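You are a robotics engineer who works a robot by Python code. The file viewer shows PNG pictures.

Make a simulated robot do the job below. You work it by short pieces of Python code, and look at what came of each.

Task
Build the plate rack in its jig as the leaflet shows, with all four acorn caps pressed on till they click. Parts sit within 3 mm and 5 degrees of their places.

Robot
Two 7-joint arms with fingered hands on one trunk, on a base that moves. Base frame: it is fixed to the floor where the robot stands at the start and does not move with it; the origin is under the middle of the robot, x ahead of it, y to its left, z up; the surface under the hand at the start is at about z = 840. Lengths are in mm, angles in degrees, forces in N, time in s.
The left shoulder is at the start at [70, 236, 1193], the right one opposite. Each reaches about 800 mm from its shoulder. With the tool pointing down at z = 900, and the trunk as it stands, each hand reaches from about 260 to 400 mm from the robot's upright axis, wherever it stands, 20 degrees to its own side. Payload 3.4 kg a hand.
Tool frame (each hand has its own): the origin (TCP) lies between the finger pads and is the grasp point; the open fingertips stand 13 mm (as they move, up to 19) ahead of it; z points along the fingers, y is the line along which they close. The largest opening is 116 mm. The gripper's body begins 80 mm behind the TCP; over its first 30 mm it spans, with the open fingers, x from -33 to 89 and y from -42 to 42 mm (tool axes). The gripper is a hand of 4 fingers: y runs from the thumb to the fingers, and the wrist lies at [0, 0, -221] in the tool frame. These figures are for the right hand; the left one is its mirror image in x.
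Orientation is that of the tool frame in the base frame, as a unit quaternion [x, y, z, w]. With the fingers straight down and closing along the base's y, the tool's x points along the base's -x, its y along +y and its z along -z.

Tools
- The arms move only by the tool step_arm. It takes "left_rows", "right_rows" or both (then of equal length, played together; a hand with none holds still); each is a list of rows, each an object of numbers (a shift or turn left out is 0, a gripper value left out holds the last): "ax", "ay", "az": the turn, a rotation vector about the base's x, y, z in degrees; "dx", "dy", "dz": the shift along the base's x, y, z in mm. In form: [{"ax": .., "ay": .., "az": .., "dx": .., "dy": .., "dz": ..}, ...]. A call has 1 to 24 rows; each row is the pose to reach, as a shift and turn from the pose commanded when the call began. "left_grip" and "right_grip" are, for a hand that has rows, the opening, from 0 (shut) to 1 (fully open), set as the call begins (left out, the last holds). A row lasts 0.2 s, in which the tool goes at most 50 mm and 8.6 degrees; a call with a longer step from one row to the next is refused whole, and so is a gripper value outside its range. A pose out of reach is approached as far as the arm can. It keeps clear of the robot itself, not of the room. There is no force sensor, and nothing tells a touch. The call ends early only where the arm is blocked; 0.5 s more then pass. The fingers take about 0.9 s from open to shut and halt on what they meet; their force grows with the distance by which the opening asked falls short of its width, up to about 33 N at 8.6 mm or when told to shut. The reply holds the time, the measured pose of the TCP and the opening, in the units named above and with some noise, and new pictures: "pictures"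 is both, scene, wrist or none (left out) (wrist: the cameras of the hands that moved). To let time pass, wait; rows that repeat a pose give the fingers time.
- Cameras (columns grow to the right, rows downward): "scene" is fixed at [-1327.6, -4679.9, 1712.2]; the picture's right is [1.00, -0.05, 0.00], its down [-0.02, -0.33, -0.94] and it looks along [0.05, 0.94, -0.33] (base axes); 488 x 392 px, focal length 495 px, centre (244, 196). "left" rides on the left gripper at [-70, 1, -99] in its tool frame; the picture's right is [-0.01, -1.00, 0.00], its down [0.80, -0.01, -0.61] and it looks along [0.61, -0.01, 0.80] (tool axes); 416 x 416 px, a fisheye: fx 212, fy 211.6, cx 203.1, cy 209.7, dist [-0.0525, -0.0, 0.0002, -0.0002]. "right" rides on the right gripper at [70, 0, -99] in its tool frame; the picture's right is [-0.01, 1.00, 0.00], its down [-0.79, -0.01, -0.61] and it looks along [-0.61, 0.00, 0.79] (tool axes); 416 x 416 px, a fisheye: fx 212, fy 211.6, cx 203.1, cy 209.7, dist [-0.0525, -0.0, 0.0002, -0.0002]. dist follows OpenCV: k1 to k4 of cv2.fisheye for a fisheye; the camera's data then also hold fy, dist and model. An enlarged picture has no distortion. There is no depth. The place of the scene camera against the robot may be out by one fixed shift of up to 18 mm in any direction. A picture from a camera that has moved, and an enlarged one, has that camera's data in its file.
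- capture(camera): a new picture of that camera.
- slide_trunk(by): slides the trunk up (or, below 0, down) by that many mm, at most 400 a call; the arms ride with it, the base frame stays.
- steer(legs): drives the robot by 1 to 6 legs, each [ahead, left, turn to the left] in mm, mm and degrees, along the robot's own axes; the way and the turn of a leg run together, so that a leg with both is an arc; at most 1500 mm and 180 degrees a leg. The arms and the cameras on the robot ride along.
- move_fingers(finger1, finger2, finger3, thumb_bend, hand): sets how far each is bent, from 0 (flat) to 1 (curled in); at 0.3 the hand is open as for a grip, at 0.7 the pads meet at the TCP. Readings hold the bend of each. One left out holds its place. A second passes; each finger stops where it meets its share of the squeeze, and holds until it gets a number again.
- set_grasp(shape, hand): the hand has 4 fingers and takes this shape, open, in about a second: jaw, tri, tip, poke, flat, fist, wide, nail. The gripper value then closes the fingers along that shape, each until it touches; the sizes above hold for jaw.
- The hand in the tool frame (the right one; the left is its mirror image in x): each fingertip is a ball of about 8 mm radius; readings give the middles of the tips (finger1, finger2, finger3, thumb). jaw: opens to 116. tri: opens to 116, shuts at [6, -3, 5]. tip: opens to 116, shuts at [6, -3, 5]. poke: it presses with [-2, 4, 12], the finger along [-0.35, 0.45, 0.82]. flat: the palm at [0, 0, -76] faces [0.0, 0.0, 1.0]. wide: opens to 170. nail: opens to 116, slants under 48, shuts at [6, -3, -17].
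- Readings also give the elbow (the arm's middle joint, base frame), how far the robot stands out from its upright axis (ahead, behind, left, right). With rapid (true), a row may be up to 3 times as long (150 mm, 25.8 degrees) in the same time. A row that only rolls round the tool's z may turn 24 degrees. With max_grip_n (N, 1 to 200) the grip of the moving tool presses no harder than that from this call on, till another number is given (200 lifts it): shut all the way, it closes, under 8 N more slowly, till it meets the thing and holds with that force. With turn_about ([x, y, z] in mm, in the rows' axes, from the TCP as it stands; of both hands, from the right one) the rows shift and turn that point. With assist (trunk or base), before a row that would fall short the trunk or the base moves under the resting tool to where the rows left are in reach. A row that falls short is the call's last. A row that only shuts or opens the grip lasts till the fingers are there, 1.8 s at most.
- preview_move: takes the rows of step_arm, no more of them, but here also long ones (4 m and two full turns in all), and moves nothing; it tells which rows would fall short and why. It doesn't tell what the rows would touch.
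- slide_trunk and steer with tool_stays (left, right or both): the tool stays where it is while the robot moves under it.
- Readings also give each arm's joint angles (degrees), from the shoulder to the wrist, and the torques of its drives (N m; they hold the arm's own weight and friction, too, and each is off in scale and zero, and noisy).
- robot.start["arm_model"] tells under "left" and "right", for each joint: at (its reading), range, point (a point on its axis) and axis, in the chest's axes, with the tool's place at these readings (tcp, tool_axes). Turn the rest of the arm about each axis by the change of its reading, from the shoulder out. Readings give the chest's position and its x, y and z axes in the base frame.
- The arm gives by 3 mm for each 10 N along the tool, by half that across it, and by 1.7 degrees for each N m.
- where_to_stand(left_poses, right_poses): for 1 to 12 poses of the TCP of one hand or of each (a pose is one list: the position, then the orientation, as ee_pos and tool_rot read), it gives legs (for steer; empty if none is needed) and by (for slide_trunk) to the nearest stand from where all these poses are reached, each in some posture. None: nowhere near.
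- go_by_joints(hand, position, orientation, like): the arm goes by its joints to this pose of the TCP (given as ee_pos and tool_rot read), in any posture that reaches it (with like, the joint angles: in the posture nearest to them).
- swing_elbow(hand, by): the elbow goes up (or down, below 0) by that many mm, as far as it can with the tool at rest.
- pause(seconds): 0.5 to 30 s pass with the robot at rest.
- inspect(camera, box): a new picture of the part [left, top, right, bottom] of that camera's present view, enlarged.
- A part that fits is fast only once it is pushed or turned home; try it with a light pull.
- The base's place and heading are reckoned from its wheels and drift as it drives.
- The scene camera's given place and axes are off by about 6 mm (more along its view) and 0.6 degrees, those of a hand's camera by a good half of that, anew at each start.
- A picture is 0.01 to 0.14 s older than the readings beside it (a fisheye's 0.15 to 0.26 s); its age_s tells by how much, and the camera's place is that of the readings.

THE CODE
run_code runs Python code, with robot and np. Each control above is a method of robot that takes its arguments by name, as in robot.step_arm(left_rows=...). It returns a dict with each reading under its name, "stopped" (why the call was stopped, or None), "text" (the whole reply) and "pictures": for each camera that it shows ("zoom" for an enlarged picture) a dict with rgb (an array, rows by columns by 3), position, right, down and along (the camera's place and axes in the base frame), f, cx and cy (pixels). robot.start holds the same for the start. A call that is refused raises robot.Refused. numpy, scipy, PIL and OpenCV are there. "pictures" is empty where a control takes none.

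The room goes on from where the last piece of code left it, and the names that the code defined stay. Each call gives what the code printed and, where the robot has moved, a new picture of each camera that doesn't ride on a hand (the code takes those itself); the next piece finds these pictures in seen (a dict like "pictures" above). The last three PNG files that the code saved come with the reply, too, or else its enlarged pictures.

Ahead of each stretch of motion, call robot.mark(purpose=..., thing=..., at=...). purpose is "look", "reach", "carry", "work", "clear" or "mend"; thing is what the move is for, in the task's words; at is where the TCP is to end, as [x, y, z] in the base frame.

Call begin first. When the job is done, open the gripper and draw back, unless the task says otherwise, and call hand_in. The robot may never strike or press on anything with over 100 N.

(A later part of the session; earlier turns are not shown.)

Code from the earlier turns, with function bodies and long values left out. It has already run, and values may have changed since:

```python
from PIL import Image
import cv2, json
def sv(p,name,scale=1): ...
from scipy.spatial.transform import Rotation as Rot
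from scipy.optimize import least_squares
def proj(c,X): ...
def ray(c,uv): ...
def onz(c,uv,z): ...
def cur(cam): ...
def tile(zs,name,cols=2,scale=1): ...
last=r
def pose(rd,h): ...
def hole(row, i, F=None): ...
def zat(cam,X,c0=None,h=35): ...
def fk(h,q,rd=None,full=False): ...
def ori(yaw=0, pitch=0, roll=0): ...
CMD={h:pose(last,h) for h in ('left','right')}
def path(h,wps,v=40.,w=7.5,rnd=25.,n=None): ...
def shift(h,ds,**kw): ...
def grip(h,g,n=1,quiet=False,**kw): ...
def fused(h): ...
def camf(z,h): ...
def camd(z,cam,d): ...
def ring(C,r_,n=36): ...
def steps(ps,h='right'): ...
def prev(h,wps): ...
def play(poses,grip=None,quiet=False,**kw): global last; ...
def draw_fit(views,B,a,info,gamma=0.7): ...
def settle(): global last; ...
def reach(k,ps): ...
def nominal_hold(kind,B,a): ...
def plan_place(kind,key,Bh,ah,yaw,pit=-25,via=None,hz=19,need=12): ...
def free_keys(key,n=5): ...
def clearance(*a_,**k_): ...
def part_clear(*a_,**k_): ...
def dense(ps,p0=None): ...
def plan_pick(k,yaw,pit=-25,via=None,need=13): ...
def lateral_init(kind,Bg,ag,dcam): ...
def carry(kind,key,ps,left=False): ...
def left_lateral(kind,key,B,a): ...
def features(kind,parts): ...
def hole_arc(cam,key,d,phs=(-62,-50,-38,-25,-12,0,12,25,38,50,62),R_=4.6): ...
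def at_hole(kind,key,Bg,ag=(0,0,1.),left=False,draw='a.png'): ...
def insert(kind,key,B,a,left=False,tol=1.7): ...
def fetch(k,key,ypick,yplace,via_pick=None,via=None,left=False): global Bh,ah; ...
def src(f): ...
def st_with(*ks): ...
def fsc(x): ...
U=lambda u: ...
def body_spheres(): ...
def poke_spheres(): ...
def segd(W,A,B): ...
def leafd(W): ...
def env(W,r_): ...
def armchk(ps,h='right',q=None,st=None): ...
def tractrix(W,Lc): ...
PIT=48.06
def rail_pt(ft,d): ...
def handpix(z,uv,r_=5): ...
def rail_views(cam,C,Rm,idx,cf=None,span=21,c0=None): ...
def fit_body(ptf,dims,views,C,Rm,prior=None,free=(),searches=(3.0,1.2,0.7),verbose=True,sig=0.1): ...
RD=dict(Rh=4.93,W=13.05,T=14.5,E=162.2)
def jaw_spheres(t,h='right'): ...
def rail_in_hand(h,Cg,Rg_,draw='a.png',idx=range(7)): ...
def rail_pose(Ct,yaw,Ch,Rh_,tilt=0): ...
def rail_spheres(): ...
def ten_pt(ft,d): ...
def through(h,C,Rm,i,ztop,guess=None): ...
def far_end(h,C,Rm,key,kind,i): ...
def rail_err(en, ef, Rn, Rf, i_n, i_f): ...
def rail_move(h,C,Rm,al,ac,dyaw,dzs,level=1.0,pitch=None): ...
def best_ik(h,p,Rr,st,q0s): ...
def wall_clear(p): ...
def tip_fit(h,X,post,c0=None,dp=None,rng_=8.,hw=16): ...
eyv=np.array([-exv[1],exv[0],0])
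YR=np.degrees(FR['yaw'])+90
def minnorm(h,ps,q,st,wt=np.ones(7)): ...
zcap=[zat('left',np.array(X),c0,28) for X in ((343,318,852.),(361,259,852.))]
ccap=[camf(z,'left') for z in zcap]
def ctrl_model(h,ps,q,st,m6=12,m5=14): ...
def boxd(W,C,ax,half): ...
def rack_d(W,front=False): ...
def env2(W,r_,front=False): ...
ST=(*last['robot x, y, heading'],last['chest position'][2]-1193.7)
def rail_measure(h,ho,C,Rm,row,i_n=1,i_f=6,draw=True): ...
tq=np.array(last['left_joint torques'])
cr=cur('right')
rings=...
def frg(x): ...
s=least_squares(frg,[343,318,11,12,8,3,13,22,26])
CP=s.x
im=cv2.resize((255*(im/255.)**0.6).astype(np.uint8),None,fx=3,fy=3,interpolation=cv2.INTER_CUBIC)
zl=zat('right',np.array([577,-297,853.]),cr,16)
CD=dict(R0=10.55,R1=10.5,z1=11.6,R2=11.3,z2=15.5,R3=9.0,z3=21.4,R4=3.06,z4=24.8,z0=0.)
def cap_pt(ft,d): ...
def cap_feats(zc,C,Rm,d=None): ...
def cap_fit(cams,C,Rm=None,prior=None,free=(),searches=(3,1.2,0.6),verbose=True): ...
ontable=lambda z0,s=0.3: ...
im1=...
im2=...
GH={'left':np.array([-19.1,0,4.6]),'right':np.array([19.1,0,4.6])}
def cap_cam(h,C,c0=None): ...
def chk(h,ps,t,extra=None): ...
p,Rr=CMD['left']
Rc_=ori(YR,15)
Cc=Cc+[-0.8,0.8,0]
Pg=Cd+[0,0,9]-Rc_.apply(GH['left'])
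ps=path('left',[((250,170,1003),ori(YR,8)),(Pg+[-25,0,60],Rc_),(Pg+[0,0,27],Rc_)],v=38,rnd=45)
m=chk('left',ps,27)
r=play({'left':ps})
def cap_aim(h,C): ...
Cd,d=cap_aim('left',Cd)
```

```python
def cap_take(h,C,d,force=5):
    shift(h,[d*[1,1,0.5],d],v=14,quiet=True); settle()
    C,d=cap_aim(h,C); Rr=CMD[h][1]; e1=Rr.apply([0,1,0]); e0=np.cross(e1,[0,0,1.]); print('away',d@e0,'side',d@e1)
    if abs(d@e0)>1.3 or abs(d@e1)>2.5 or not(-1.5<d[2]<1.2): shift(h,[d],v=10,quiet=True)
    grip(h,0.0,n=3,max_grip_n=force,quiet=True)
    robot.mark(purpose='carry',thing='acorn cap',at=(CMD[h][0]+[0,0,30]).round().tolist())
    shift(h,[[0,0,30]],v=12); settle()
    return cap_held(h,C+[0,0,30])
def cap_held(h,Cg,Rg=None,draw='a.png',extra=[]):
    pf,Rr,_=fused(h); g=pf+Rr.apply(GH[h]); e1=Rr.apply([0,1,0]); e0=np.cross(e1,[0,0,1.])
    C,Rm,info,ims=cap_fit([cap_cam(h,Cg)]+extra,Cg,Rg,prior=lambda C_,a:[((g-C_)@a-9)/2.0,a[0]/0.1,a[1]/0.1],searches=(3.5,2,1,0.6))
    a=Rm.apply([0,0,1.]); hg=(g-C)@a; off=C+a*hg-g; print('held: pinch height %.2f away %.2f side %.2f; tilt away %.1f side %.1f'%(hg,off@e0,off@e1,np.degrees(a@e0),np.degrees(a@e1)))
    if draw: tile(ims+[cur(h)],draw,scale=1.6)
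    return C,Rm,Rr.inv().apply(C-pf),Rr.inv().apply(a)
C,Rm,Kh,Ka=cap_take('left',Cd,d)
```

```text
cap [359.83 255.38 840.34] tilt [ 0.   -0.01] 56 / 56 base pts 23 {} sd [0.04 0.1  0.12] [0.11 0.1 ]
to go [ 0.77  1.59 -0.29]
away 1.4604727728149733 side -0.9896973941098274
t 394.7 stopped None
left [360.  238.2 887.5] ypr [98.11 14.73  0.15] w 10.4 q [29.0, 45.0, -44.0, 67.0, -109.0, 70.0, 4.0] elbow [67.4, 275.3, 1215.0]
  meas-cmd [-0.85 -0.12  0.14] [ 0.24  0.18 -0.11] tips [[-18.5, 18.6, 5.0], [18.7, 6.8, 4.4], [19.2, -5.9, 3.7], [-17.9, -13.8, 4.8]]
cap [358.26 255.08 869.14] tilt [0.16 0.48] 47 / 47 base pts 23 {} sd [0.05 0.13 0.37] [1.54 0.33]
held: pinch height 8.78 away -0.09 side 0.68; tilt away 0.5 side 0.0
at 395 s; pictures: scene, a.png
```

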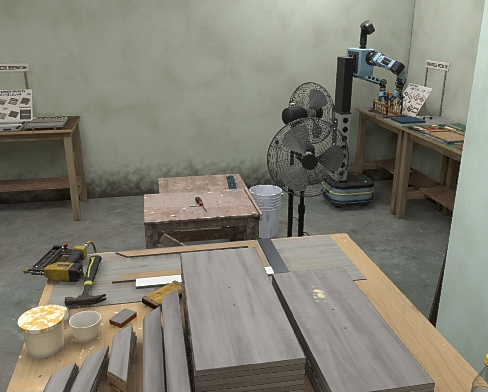

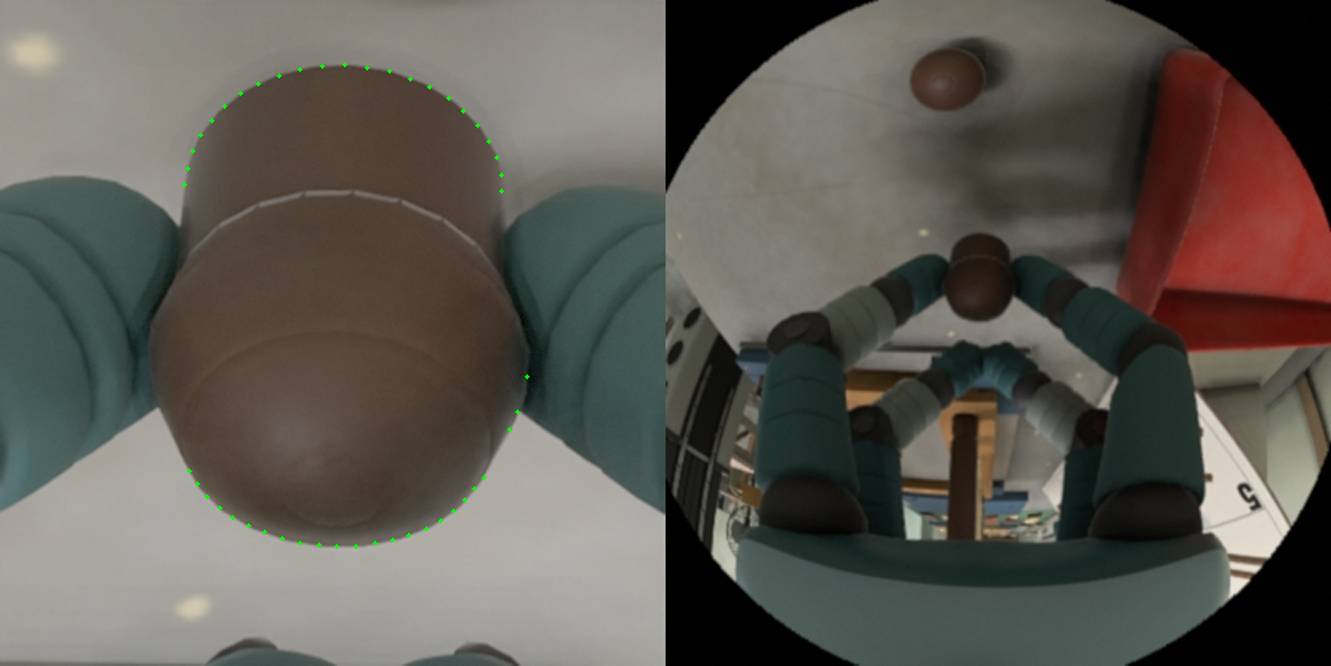

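```python
def rail_top(key): return hole(*key)+[0,0,(150 if key[0] else 75)+14.7]
def cap_pose(h,Ct,yaw,pit,Kh,Ka,k=0.6):
    Rr=ori(yaw,pit); a=Rr.apply(Ka); Rr=Rot.from_rotvec(k*np.cross(a,[0,0,1.]))*Rr; return np.asarray(Ct,float)-Rr.apply(Kh),Rr
def post_end(h,key,Xg,tip=True,draw=None):
    """rail top height at the post and the post's tip, in this camera's present frame"""
    Rm=Rot.from_euler('z',YR,degrees=True); s0=(key[1]-3)*PIT; sg=1 if key[1]==6 else -1; Cg=Xg-Rm.apply([s0,0,0]); c0=cur(h); dp=fused(h)[2]
    z=zat(h,Xg+sg*4*eyv,c0,max(16,26*212/np.linalg.norm(Xg-c0['position']))); zc=camd(z,h,dp)
    F=[('l',s0+sg*s,q,0) for s in (16,14,12,10,8,6,4) for q in (1,-1)]+[('e',sg,y,b) for y in (-11,-8,-5,-2,2,5,8,11) for b in (0,1)]+[('v',sg,q,zz) for q in (1,-1) for zz in (4,8,12)]
    V=[(z,zc,F)]; C,Rn,info=fit_body(rail_pt,RD,V,Cg,Rm,searches=(4,2,1,0.6),prior=lambda C_,R_:np.r_[np.degrees((Rm.inv()*R_).as_rotvec())/[0.2,0.05,0.3],(C_[2]-Cg[2])/2],verbose=False)
    X=C+Rn.apply([s0,0,0]); ims=draw_fit(V,None,None,info,gamma=0.6); print('rail hole',X,info['inl'],'/',info['n'],'sd z %.2f'%info['sd'][2])
    if not tip: return X,None,ims
    T,i2,im=tip_fit(h,X+[0,0,11.4],True,c0,dp,rng_=2.0); print('post tip',T,'from the hole',(T-X)[:2],i2['inl'],'/',i2['n'])
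    return X,T,ims+[im]
key=(0,6); Xr=rail_top(key)+[-0.5,0.8,0]
Pe,Re=cap_pose('left',Xr+[0,0,11.4+19],YR,15,Kh,Ka)
ps=path('left',[(CMD['left'][0]+[-30,-5,60],Re),(Pe+[25,55,14],Re),(Pe+[0,0,6],Re),(Pe,Re)],v=36,rnd=40); m=chk('left',ps,17)
assert min(m.values())>12
robot.mark(purpose='carry',thing='acorn cap',at=(Pe-[0,0,30]).round().tolist())
r=play({'left':ps}); settle(); print('elbow',wall_clear(np.array(r['left_elbow'])))
pf,Rr,_=fused('left'); C,Rm,Kh,Ka=cap_held('left',pf+Rr.apply(Kh),draw='b.png')
X,T,ims=post_end('left',key,Xr); zr=zat('right',X+[0,0,25],None,16); tile(ims+[zr],'a.png',cols=3,scale=1.3); print('cap foot from the tip',C-T)
```

```text
10 rows (np.float64(33.6), np.float64(0.2)) {'wall': 127.2, 'leaf': 89.9, 'rack': 23.1, 'tray': 41.3} elbow 96 | every row is in reach
t 397.7 stopped None
left [ 230.3   81.  1005.6] ypr [98.1  14.5   0.05] w 9.9 q [11.0, 66.0, -41.0, 130.0, -117.0, 74.0, 50.0] elbow [-16.4, 326.7, 1261.0]
  meas-cmd [ 0.66 -0.55 -0.29] [ 0.11  0.06 -0.09] tips [[-18.4, 18.0, 4.6], [18.7, 6.8, 4.4], [19.7, -5.6, 5.9], [-18.6, -13.7, 3.7]]
elbow 105.93396000000001
cap [227.79  98.25 987.68] tilt [-1.36 -0.91] 49 / 49 base pts 24 {} sd [0.05 0.12 0.35] [1.55 0.28]
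held: pinch height 9.09 away -0.18 side 0.81; tilt away -0.7 side 1.4
rail hole [229.21  98.71 956.42] 34 / 35 sd z 0.28
post tip [228.87  98.94 967.83] from the hole [-0.34  0.23] 42 / 42
cap foot from the tip [-1.08 -0.69 19.86]
at 398 s; pictures: scene, b.png, a.png
```

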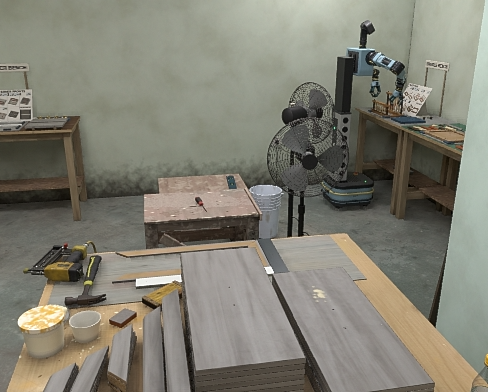

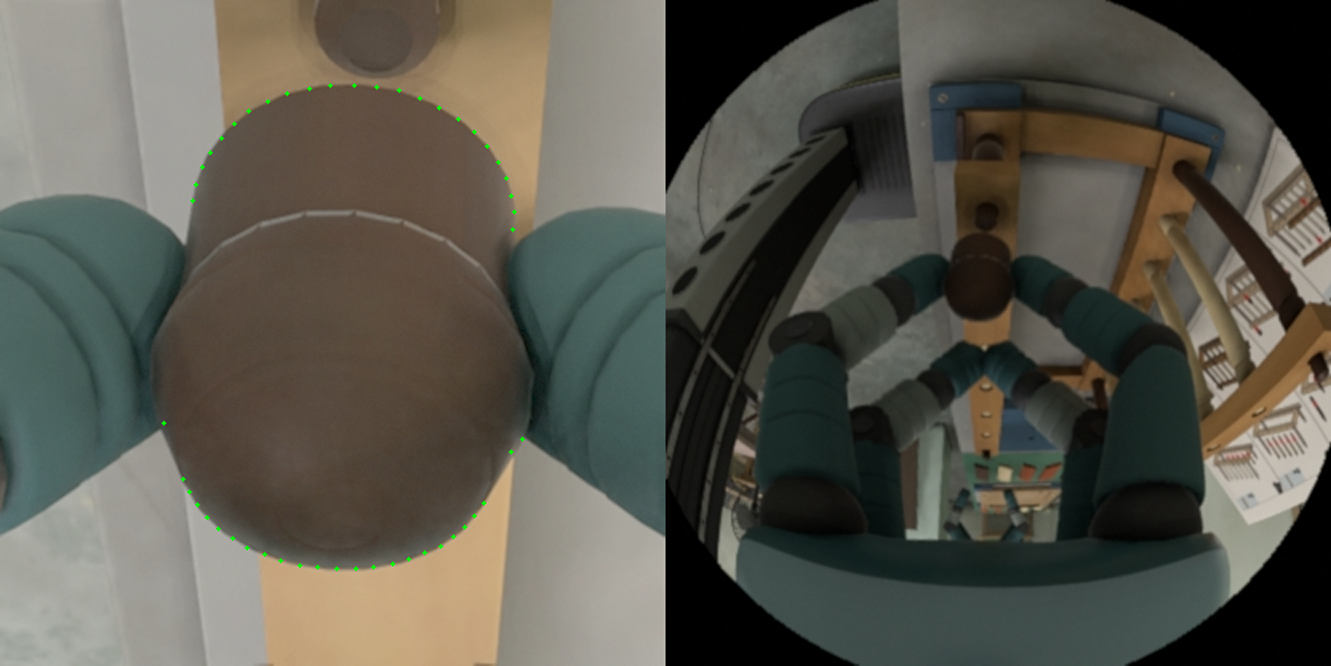

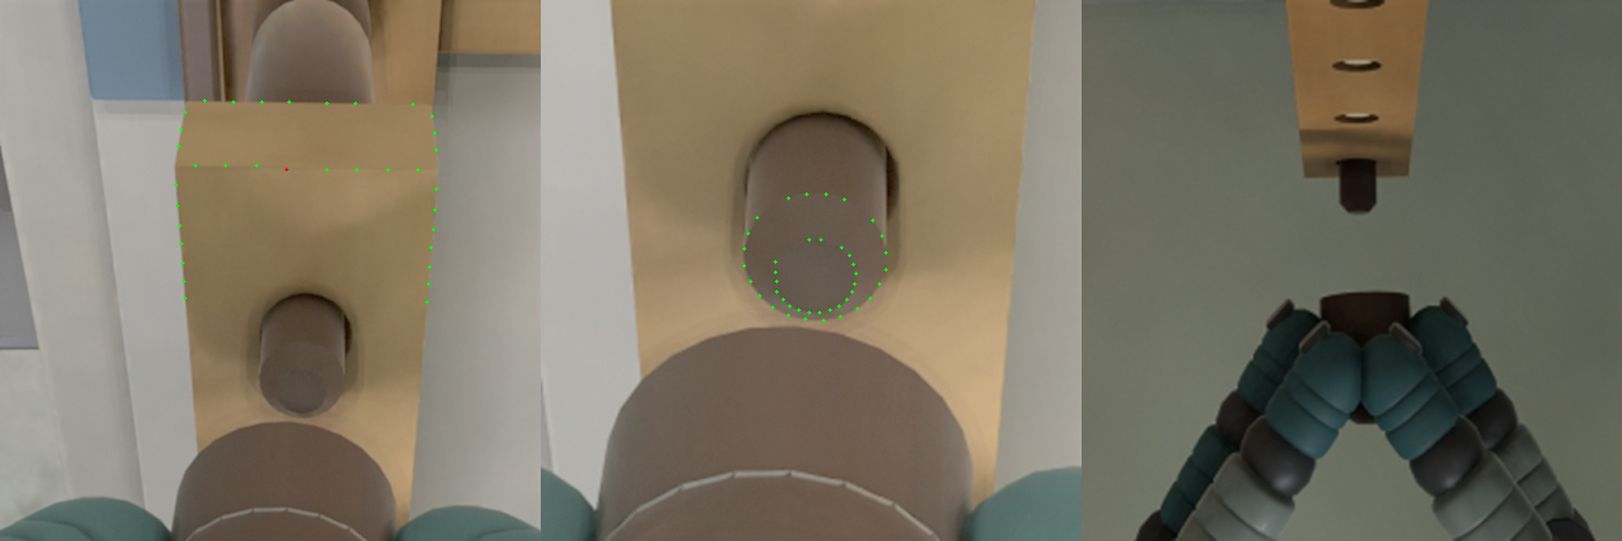

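```python
def cap_lower(h,C,T,depth):
    p,Rr=CMD[h]; d=T-C; p1=p+[d[0],d[1],0]; g=-d[2]
    play({h:[(p+[d[0]*.7,d[1]*.7,-g*0.3],Rr),(p1-[0,0,g*0.65],Rr),(p1-[0,0,g-2],Rr),(p1-[0,0,g+1],Rr),(p1-[0,0,g+depth],Rr)]},quiet=True); settle()
    return np.r_[T[:2],T[2]-depth]
def cap_state(h,key,Cg,X,ho=None,name='a.png'):
    C,Rm,info,ims=cap_fit([cap_cam(h,Cg)],Cg,prior=lambda C_,a:[a[0]/0.03,a[1]/0.03],searches=(3.5,2,1,0.6),verbose=False)
    X2,_,im2=post_end(h,key,X,tip=False); pf,Rr,_=fused(h); g=pf+Rr.apply(GH[h]); a=Rm.apply([0,0,1.])
    print('cap foot over the rail',C-X2,'tilt',np.degrees(a[:2]),info['inl'],'/',info['n'],'pinch height %.2f'%(g[2]-C[2]),'give',pose(last,h)[0]-CMD[h][0],'dq',np.array(last[h+'_joint torques'])-tq)
    tile(ims+im2+([zat(ho,X+[0,0,10],None,16)] if ho else []),name,cols=3,scale=1.3)
    return C,X2
tq=np.array(last['left_joint torques'])
robot.mark(purpose='work',thing='acorn cap onto its post',at=(CMD['left'][0]-[0,0,31]).round().tolist())
Cg=cap_lower('left',C,T,5); C,X2=cap_state('left',key,Cg,X,'right')
```

```text
rail hole [227.67  98.01 956.45] 35 / 35 sd z 0.24
cap foot over the rail [-0.27  2.39  9.24] tilt [1.88 2.64] 43 / 48 pinch height 6.01 give [ 0.09 -0.14 -0.23] dq [-0.11 -0.23 -0.24  0.43 -0.03 -0.03  0.02]
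at 400 s; pictures: scene, a.png
```

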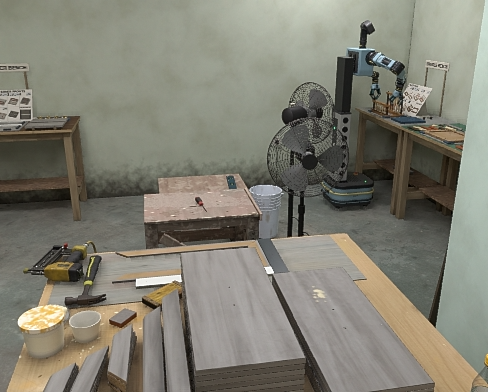

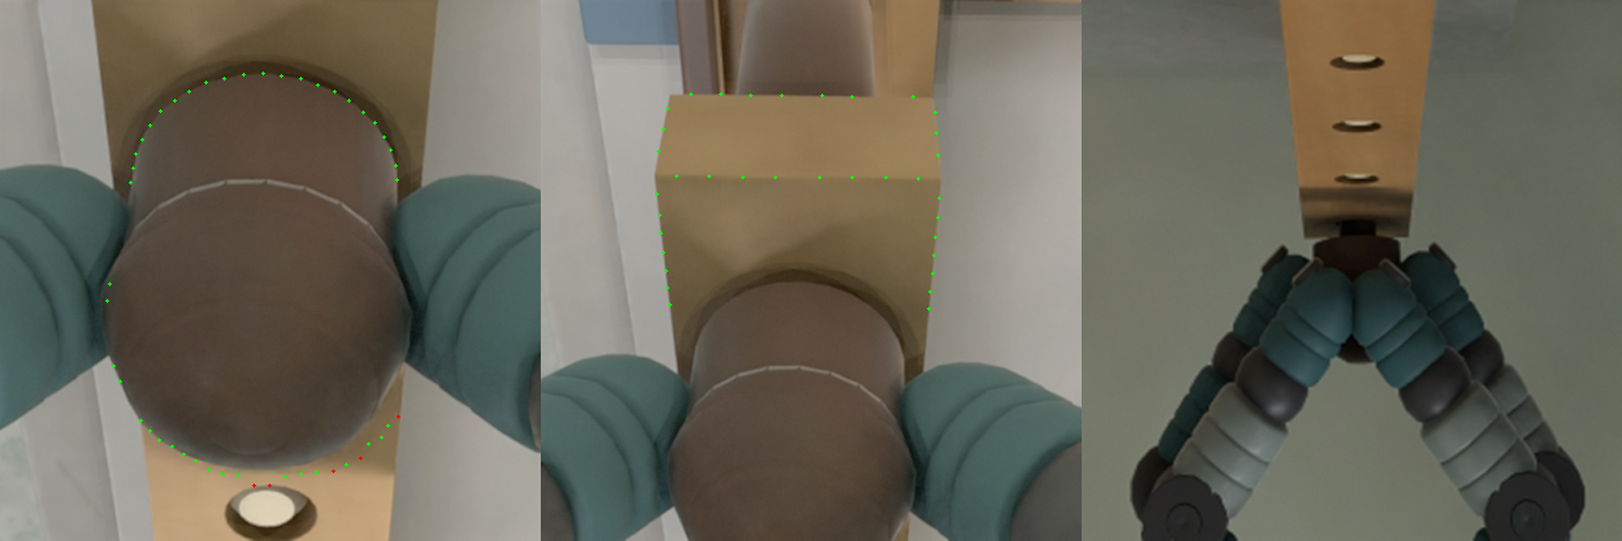

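```python
def cap_state(h,key,X,ho=None,name='a.png',off=np.zeros(2),zr=(-1.5,10)):
    X2,_,im2=post_end(h,key,X,tip=False); z,zc=cap_cam(h,X2+[0,0,3])
    lg=np.log(cv2.GaussianBlur(z['rgb'],(0,0),1.5).astype(np.float32)+25); gx=cv2.Sobel(lg,cv2.CV_32F,1,0,ksize=3); gy=cv2.Sobel(lg,cv2.CV_32F,0,1,ksize=3)
    F=cap_feats(zc,X2+[0,0,3],Rot.identity()); Pl=np.array([cap_pt(f,CD)[0] for f in F]); Tl=np.array([cap_pt(f,CD)[1] for f in F]); best=None
    for dz in np.arange(*zr,0.2):
        for dx in np.arange(-0.9,0.91,0.3):
            for dy in np.arange(-0.9,0.91,0.3):
                Cq=X2+[off[0]+dx,off[1]+dy,dz]; uv=proj(zc,Cq+Pl); t2=proj(zc,Cq+Pl+0.1*Tl)-uv; t2/=np.linalg.norm(t2,axis=1,keepdims=True); ii=np.clip(np.round(uv).astype(int),0,z['rgb'].shape[0]-1)
                sc=np.sqrt(np.linalg.norm(gx[ii[:,1],ii[:,0]]*t2[:,1:2]-gy[ii[:,1],ii[:,0]]*t2[:,0:1],axis=1)).sum()
                if best is None or sc>best[0]: best=(sc,Cq)
    C,Rm,info,ims=cap_fit([(z,zc)],best[1],prior=lambda C_,a:np.r_[(C_[:2]-X2[:2]-off)/0.3,a[0]/0.02,a[1]/0.02],searches=(0.6,0.45),verbose=False)
    pf,Rr,_=fused(h); g=pf+Rr.apply(GH[h]); a=Rm.apply([0,0,1.])
    print('cap foot over the rail',C-X2,'tilt',np.degrees(a[:2]),info['inl'],'/',info['n'],'pinch height %.2f'%(g[2]-C[2]),'give',pose(last,h)[0]-CMD[h][0],'dq',np.array(last[h+'_joint torques'])-tq,'Fz %.1f'%force_z(h))
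    tile(ims+im2+([zat(ho,X+[0,0,10],None,16)] if ho else []),name,cols=3,scale=1.3)
    return C,X2
def force_z(h):
    q=np.array(last[h+'_joint angles']); J=np.array([(fk(h,q+np.eye(7)[j]*0.01)[0]-fk(h,q)[0])/np.radians(0.01)/1000 for j in range(7)]); dq=np.array(last[h+'_joint torques'])-tq
    return float(-(J[:4,2]@dq[:4])/(J[:4,2]@J[:4,2]))
C,X2=cap_state('left',key,X2,'right',off=(T-X)[:2])
```

```text
rail hole [227.66  98.02 956.47] 35 / 35 sd z 0.24
cap foot over the rail [0.01 0.87 6.5 ] tilt [-1.33 -0.3 ] 48 / 48 pinch height 8.73 give [ 0.09 -0.14 -0.23] dq [-0.11 -0.23 -0.24  0.43 -0.03 -0.03  0.02] Fz -0.1
at 400 s; pictures: a.png
```

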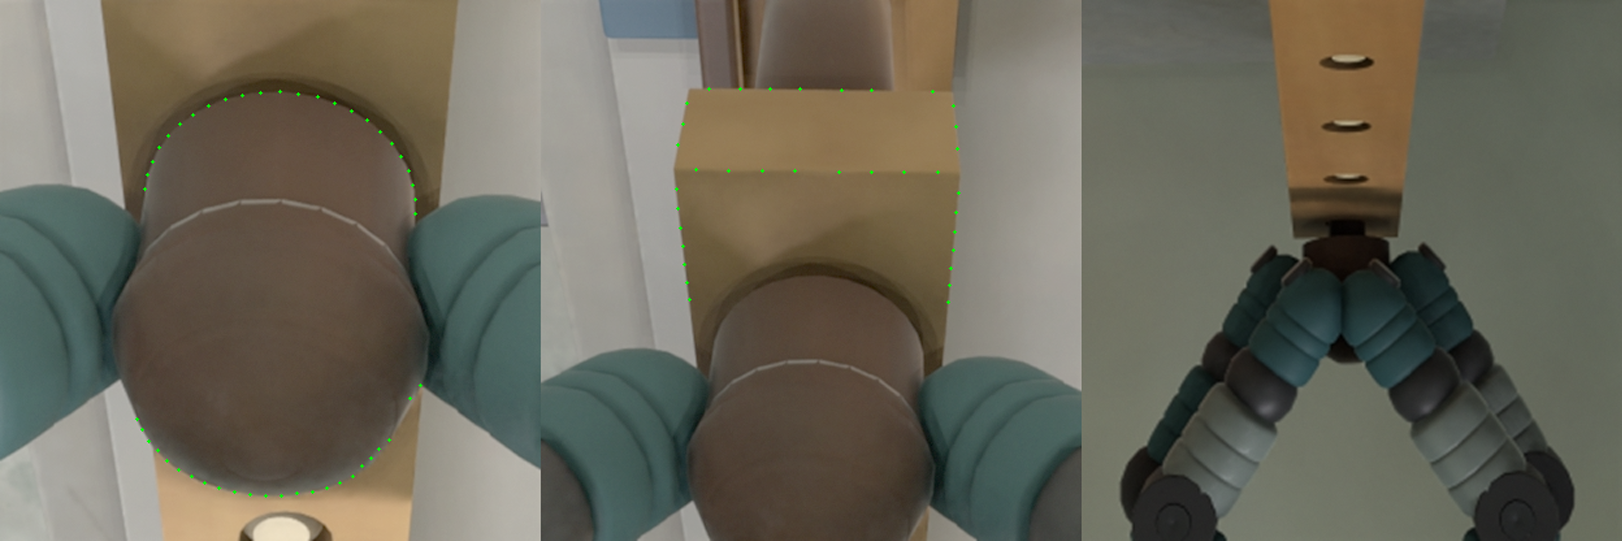

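```python
p,Rr=CMD['left']; pz0=p.copy()
play({'left':[(p,Rr)]+[(p-[0,0,d],Rr) for d in (2,4.5,7,9,10)]},{'left':0.0},max_grip_n=24); settle()
C,X2=cap_state('left',key,X2,'right',off=(T-X)[:2])
```

```text
t 401.8 stopped None
left [230.   81.8 974.8] ypr [98.08 14.35 -0.13] w 10.9 q [10.0, 63.0, -43.0, 126.0, -121.0, 71.0, 48.0] elbow [-17.3, 318.8, 1250.6]
  meas-cmd [-0.71 -0.44  3.77] [ 0.28 -0.09 -0.07] tips [[-18.7, 17.5, 4.2], [19.4, 5.0, 2.6], [19.0, -5.6, 4.1], [-17.6, -13.5, 2.9]]
rail hole [228.06  98.66 956.39] 35 / 35 sd z 0.23
cap foot over the rail [-0.04  0.68  3.23] tilt [-0.76 -0.38] 46 / 46 pinch height 5.62 give [-0.61 -0.34  3.57] dq [-2.12 -0.68 -1.97 -1.35 -0.3   0.1   0.01] Fz 7.6
at 402 s; pictures: scene, a.png
```

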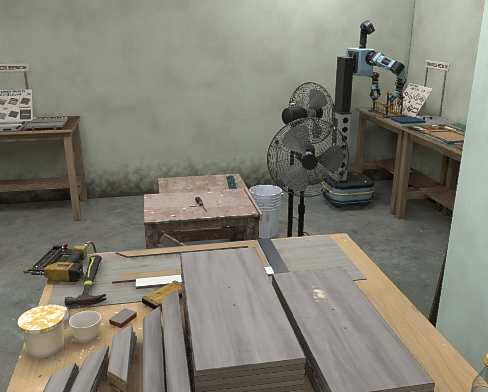

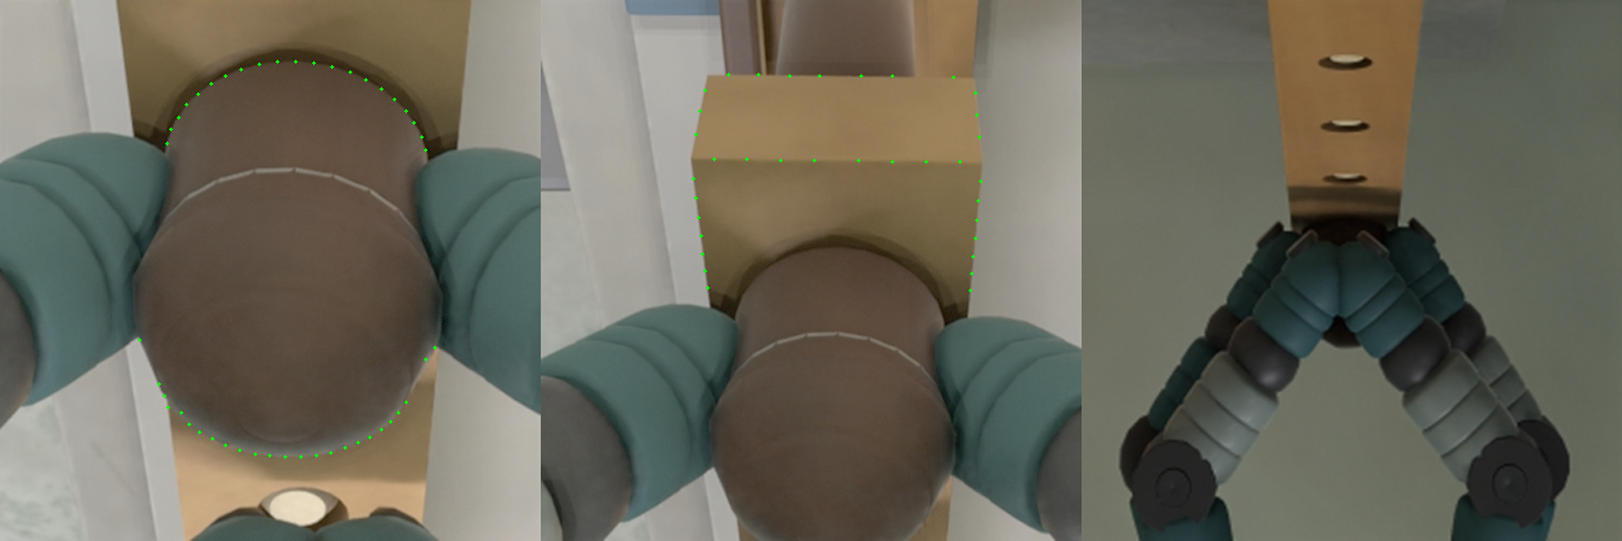

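```python
def regrip_high(h,C,hh=22.0,force=24):
    pf,Rr,_=fused(h); g=pf+Rr.apply(GH[h]); p,Rc=CMD[h]; give=pose(last,h)[0][2]-p[2]
    d=C+[0,0,hh]-g; pn=p+[d[0],d[1],d[2]+max(give,0)]
    play({h:[(p+[0,0,max(give,0)],Rc),(p+[0,0,max(give,0)+2],Rc),((p+pn)/2+[0,0,3],Rc),(pn,Rc)]},{h:0.29},max_grip_n=200,quiet=True)
    grip(h,0.0,n=2,max_grip_n=force,quiet=True)
regrip_high('left',C); pz1=CMD['left'][0].copy()
p,Rr=CMD['left']; play({'left':[(p-[0,0,d],Rr) for d in (2,5,8,10)]}); settle()
C,X2=cap_state('left',key,X2,'right',off=(T-X)[:2])
```

```text
t 406.5 stopped None
left [230.9  80.6 990.4] ypr [97.96 13.96 -0.42] w 12.0 q [10.0, 65.0, -42.0, 128.0, -120.0, 73.0, 49.0] elbow [-12.2, 322.7, 1257.4]
  meas-cmd [ 1.2  -1.94  9.42] [ 0.71 -0.31 -0.12] tips [[-19.5, 11.9, 2.2], [19.5, 4.4, 2.7], [18.8, -8.9, 2.7], [-17.2, -10.3, 2.0]]
rail hole [228.24  98.35 956.64] 35 / 35 sd z 0.26
cap foot over the rail [0.22 0.55 2.27] tilt [ 0.07 -0.03] 35 / 35 pinch height 22.53 give [ 1.1  -1.84  9.32] dq [-6.18 -0.35 -6.39 -4.97 -0.62  0.89  0.04] Fz 25.1
at 407 s; pictures: scene, a.png
```

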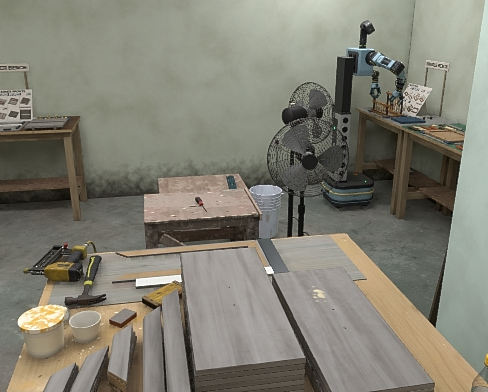

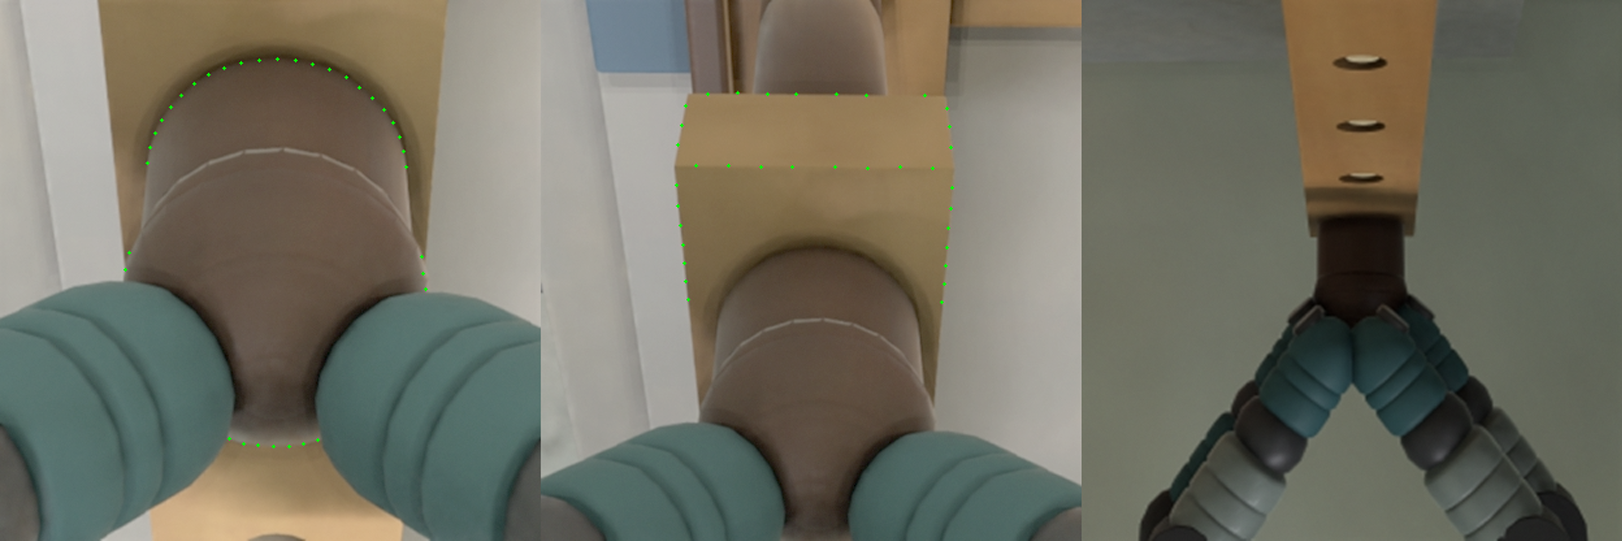

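```python
z=zat('right',X2+[0,0,8],None,10); zc=camf(z,'right'); print(z['f'],zc['position'])
im=cv2.resize((255*np.clip(z['rgb']/160.,0,1)**0.6).astype(np.uint8),None,fx=3,fy=3,interpolation=cv2.INTER_CUBIC); Image.fromarray(im).save('a.png'); zG=z
zs=zat('scene',X2+[0,0,5],None,5); sv(zs,'b.png',2); print(zs['f'])
zl=zat('left',X2+10*eyv,None,16); im=cv2.resize((255*np.clip(zl['rgb']/200.,0,1)**0.6).astype(np.uint8),None,fx=2,fy=2,interpolation=cv2.INTER_CUBIC); Image.fromarray(im).save('c.png')
```

```text
1551.9 [ 300.7  -418.16 1056.71]
7923.8
at 407 s; pictures: a.png, b.png, c.png
```

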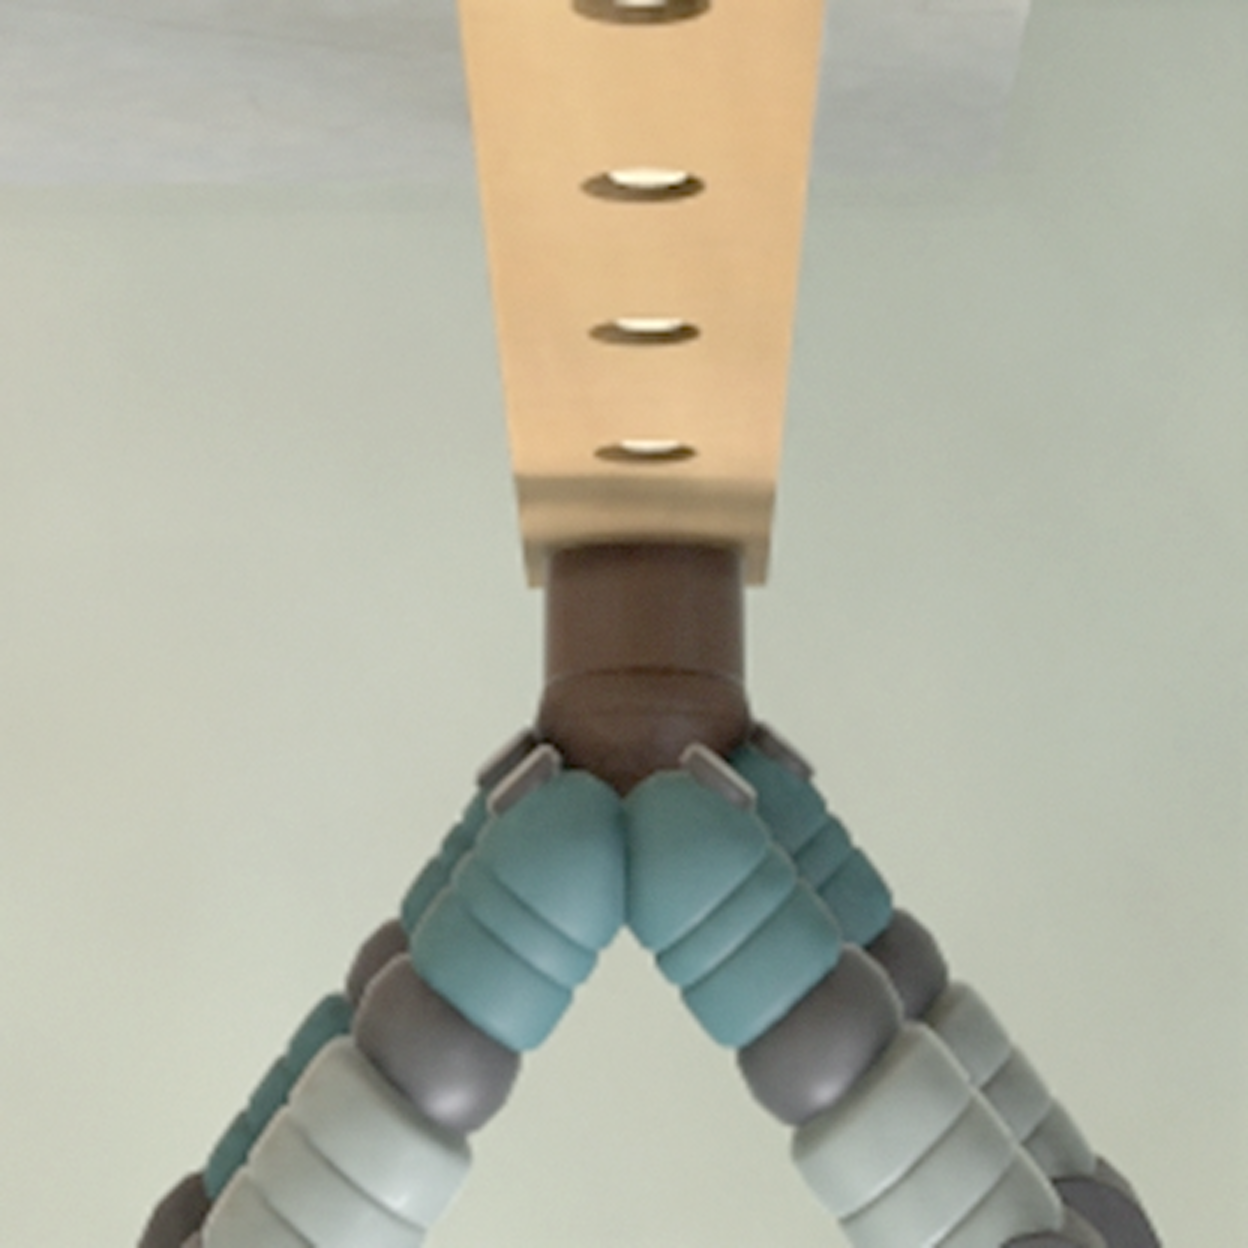

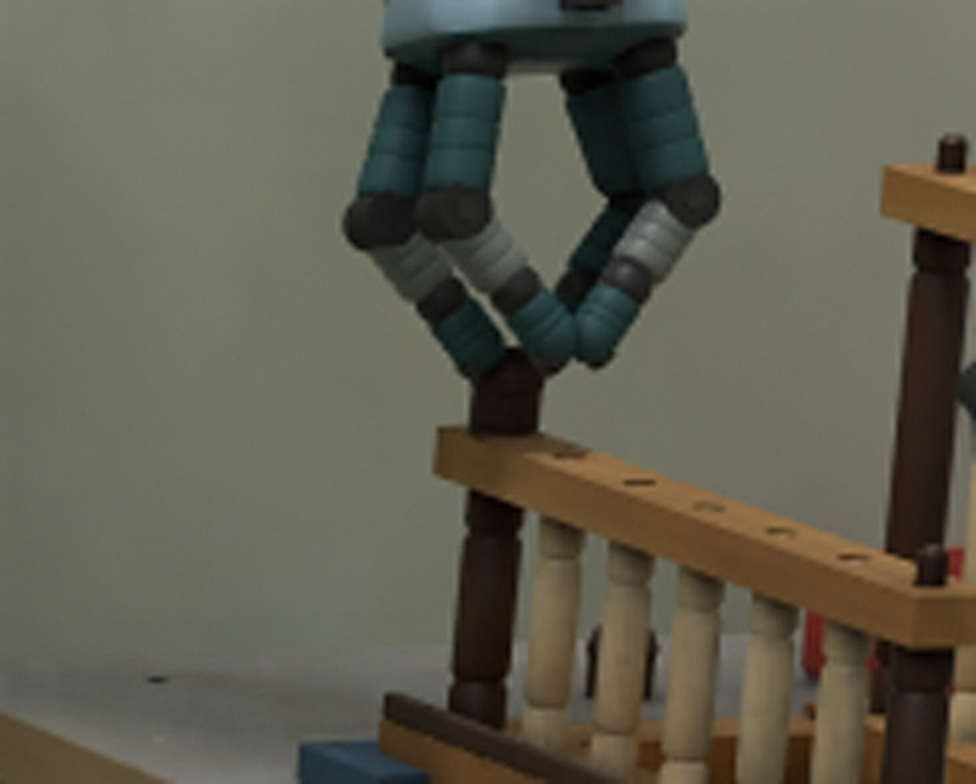

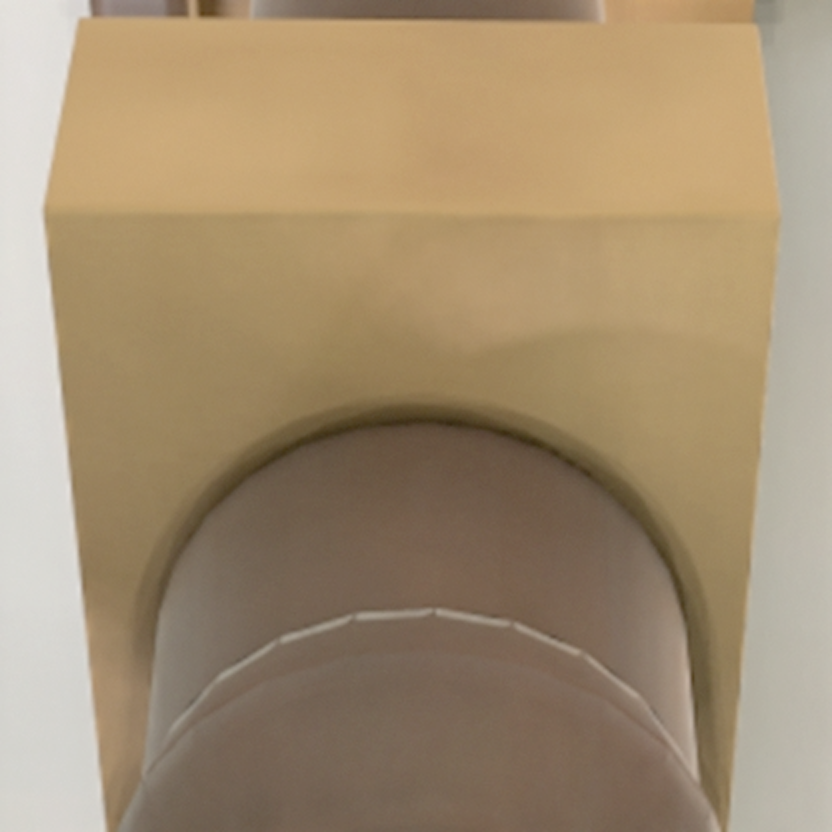

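```python
Rm=Rot.from_euler('z',YR,degrees=True)
def gapcalc(zc,pts,feat):
    def f(x): return np.concatenate([proj(zc,X2+x+Rm.apply([s,y,0]))-U(u) for s,y,u in pts]+[[x@eyv/3]])
    s=least_squares(f,np.zeros(3)); print('rail',s.x,np.round(s.fun,2))
    for n,s_,u in feat:
        P=X2+s.x+Rm.apply([s_,0,0]); d=ray(zc,U(u)); t=((P-zc['position'])@eyv)/(d@eyv); print(n,(zc['position']+t*d-P)[2])
gapcalc(zc,[(-144.2,0,(642,186)),(-96.1,0,(644,331)),(-48.06,0,(645,451)),(18,-13,(529,586)),(18,13,(766,583))],[('foot',-10.45,(645,542)),('lip',-10.45,(645,669))])
```

```text
rail [-1.99  0.69  1.84] [-0.02 -0.14 -0.03  0.11  0.17 -0.   -0.61  0.02  0.48  0.02  0.32]
foot 1.0812141401585222
lip 13.157620589465637
at 407 s; pictures: none, as the robot has not moved
```

```python
def gap_view(ho,X,hw=10):
    z=zat(ho,X+[0,0,8],None,hw); return z
def prof(z,col=215,rows=(150,260)):
    return z['rgb'][rows[0]:rows[1],col-12:col+12].astype(float).mean((1,2))
p,Rr=CMD['left']; play({'left':[(p-[0,0,d],Rr) for d in (2,4,6)]}); settle()
C,X2=cap_state('left',key,X2,'right',off=(T-X)[:2],name='b.png')
z2=gap_view('right',X2)
ims=[cv2.resize((255*np.clip(q['rgb'][130:290,135:295]/160.,0,1)**0.6).astype(np.uint8),None,fx=5,fy=5,interpolation=cv2.INTER_CUBIC) for q in (zG,z2)]; tile(ims,'a.png')
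```

```text
t 407.8 stopped None
left [230.8  80.5 989.4] ypr [97.77 13.65 -0.62] w 13.1 q [10.0, 64.0, -43.0, 128.0, -120.0, 73.0, 49.0] elbow [-12.7, 319.4, 1255.7]
  meas-cmd [ 1.1  -2.04 14.42] [ 1.04 -0.47 -0.26] tips [[-19.5, 11.9, 2.2], [18.7, 5.1, 3.5], [18.8, -8.9, 2.7], [-17.9, -10.3, 0.6]]
rail hole [228.49  98.88 957.24] 36 / 36 sd z 0.26
cap foot over the rail [0.39 0.18 2.15] tilt [-0.13 -0.18] 34 / 34 pinch height 21.16 give [ 1.2  -1.94 14.22] dq [-8.98 -0.14 -8.82 -7.12 -0.8   1.07  0.04] Fz 35.7
at 408 s; pictures: scene, b.png, a.png
```

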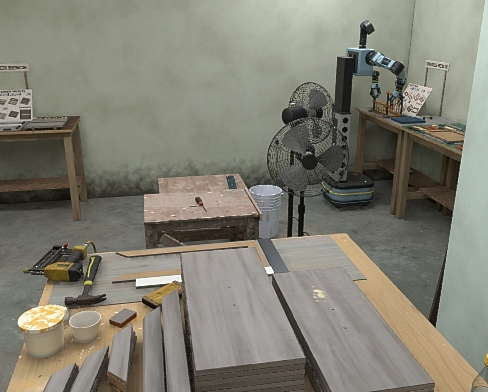

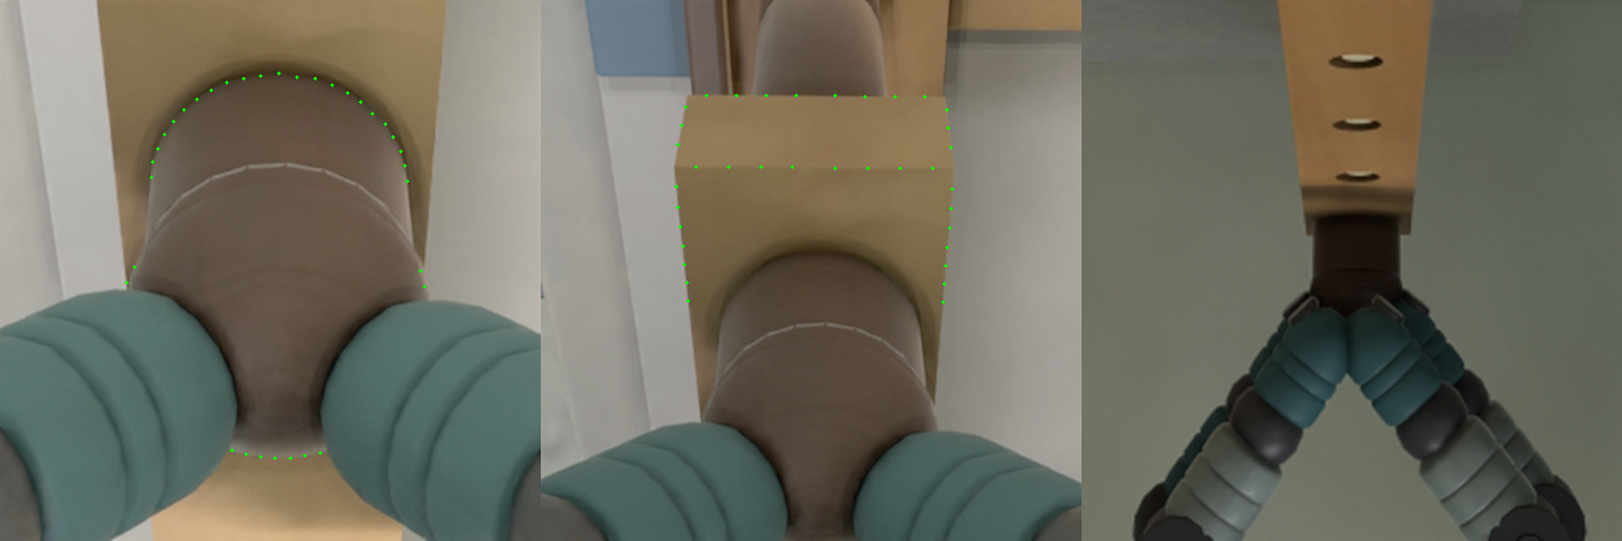

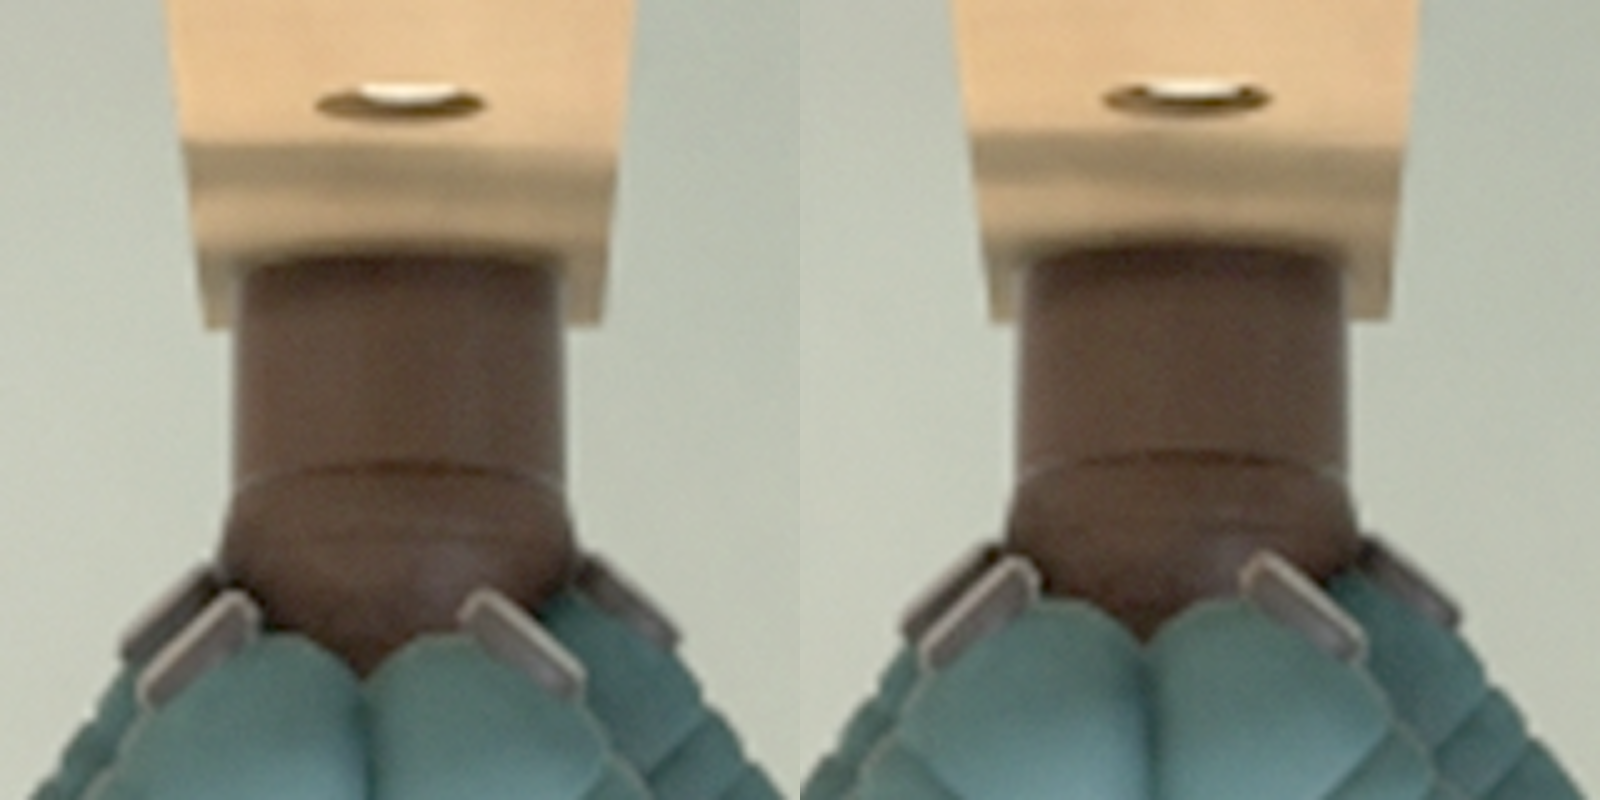

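```python
def pull_test(h,C,force=10,up=4.5,hh=10.0):
    pf,Rr,_=fused(h); g=pf+Rr.apply(GH[h]); p,Rc=CMD[h]; give=pose(last,h)[0]-p
    p0=p+[0,0,give[2]]; d=C+[0,0,hh]-g; pn=p0+[0,0,d[2]]
    play({h:[(p+[0,0,give[2]*0.5],Rc),(p0+[0,0,1],Rc)]},quiet=True)
    play({h:[(p0+[0,0,1],Rc),(p0+[0,0,1],Rc),((p0+pn)/2,Rc),(pn,Rc)]},{h:0.29},max_grip_n=200,quiet=True)
    grip(h,0.0,n=2,max_grip_n=force,quiet=True)
    play({h:[(pn+[0,0,u],Rc) for u in (up/3,up*2/3,up)]},quiet=True); settle(); return pn
robot.mark(purpose='work',thing='light pull on the acorn cap',at=(pose(last,'left')[0]-[0,0,8]).round().tolist())
pn=pull_test('left',C)
C,X3=cap_state('left',key,X2+[0,0,1],'right',off=(T-X)[:2],name='b.png'); print('rail rose',X3-X2)
z3=gap_view('right',X2)
ims=[cv2.resize((255*np.clip(q['rgb'][130:290,135:295]/160.,0,1)**0.6).astype(np.uint8),None,fx=5,fy=5,interpolation=cv2.INTER_CUBIC) for q in (z2,z3)]; tile(ims,'a.png')
zs=zat('scene',X2+[0,0,-35],None,5); sv(zs,'c.png',2)
```

```text
rail hole [227.2   99.31 962.02] 28 / 36 sd z 0.23
cap foot over the rail [-0.07  0.71  1.  ] tilt [-0.07  0.23] 45 / 45 pinch height 10.95 give [0.5  0.46 1.26] dq [-0.18 -0.41  0.07  0.23 -0.06 -0.01  0.01] Fz -0.2
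rail rose [-1.29  0.43  4.79]
at 415 s; pictures: scene, b.png, a.png, c.png
```

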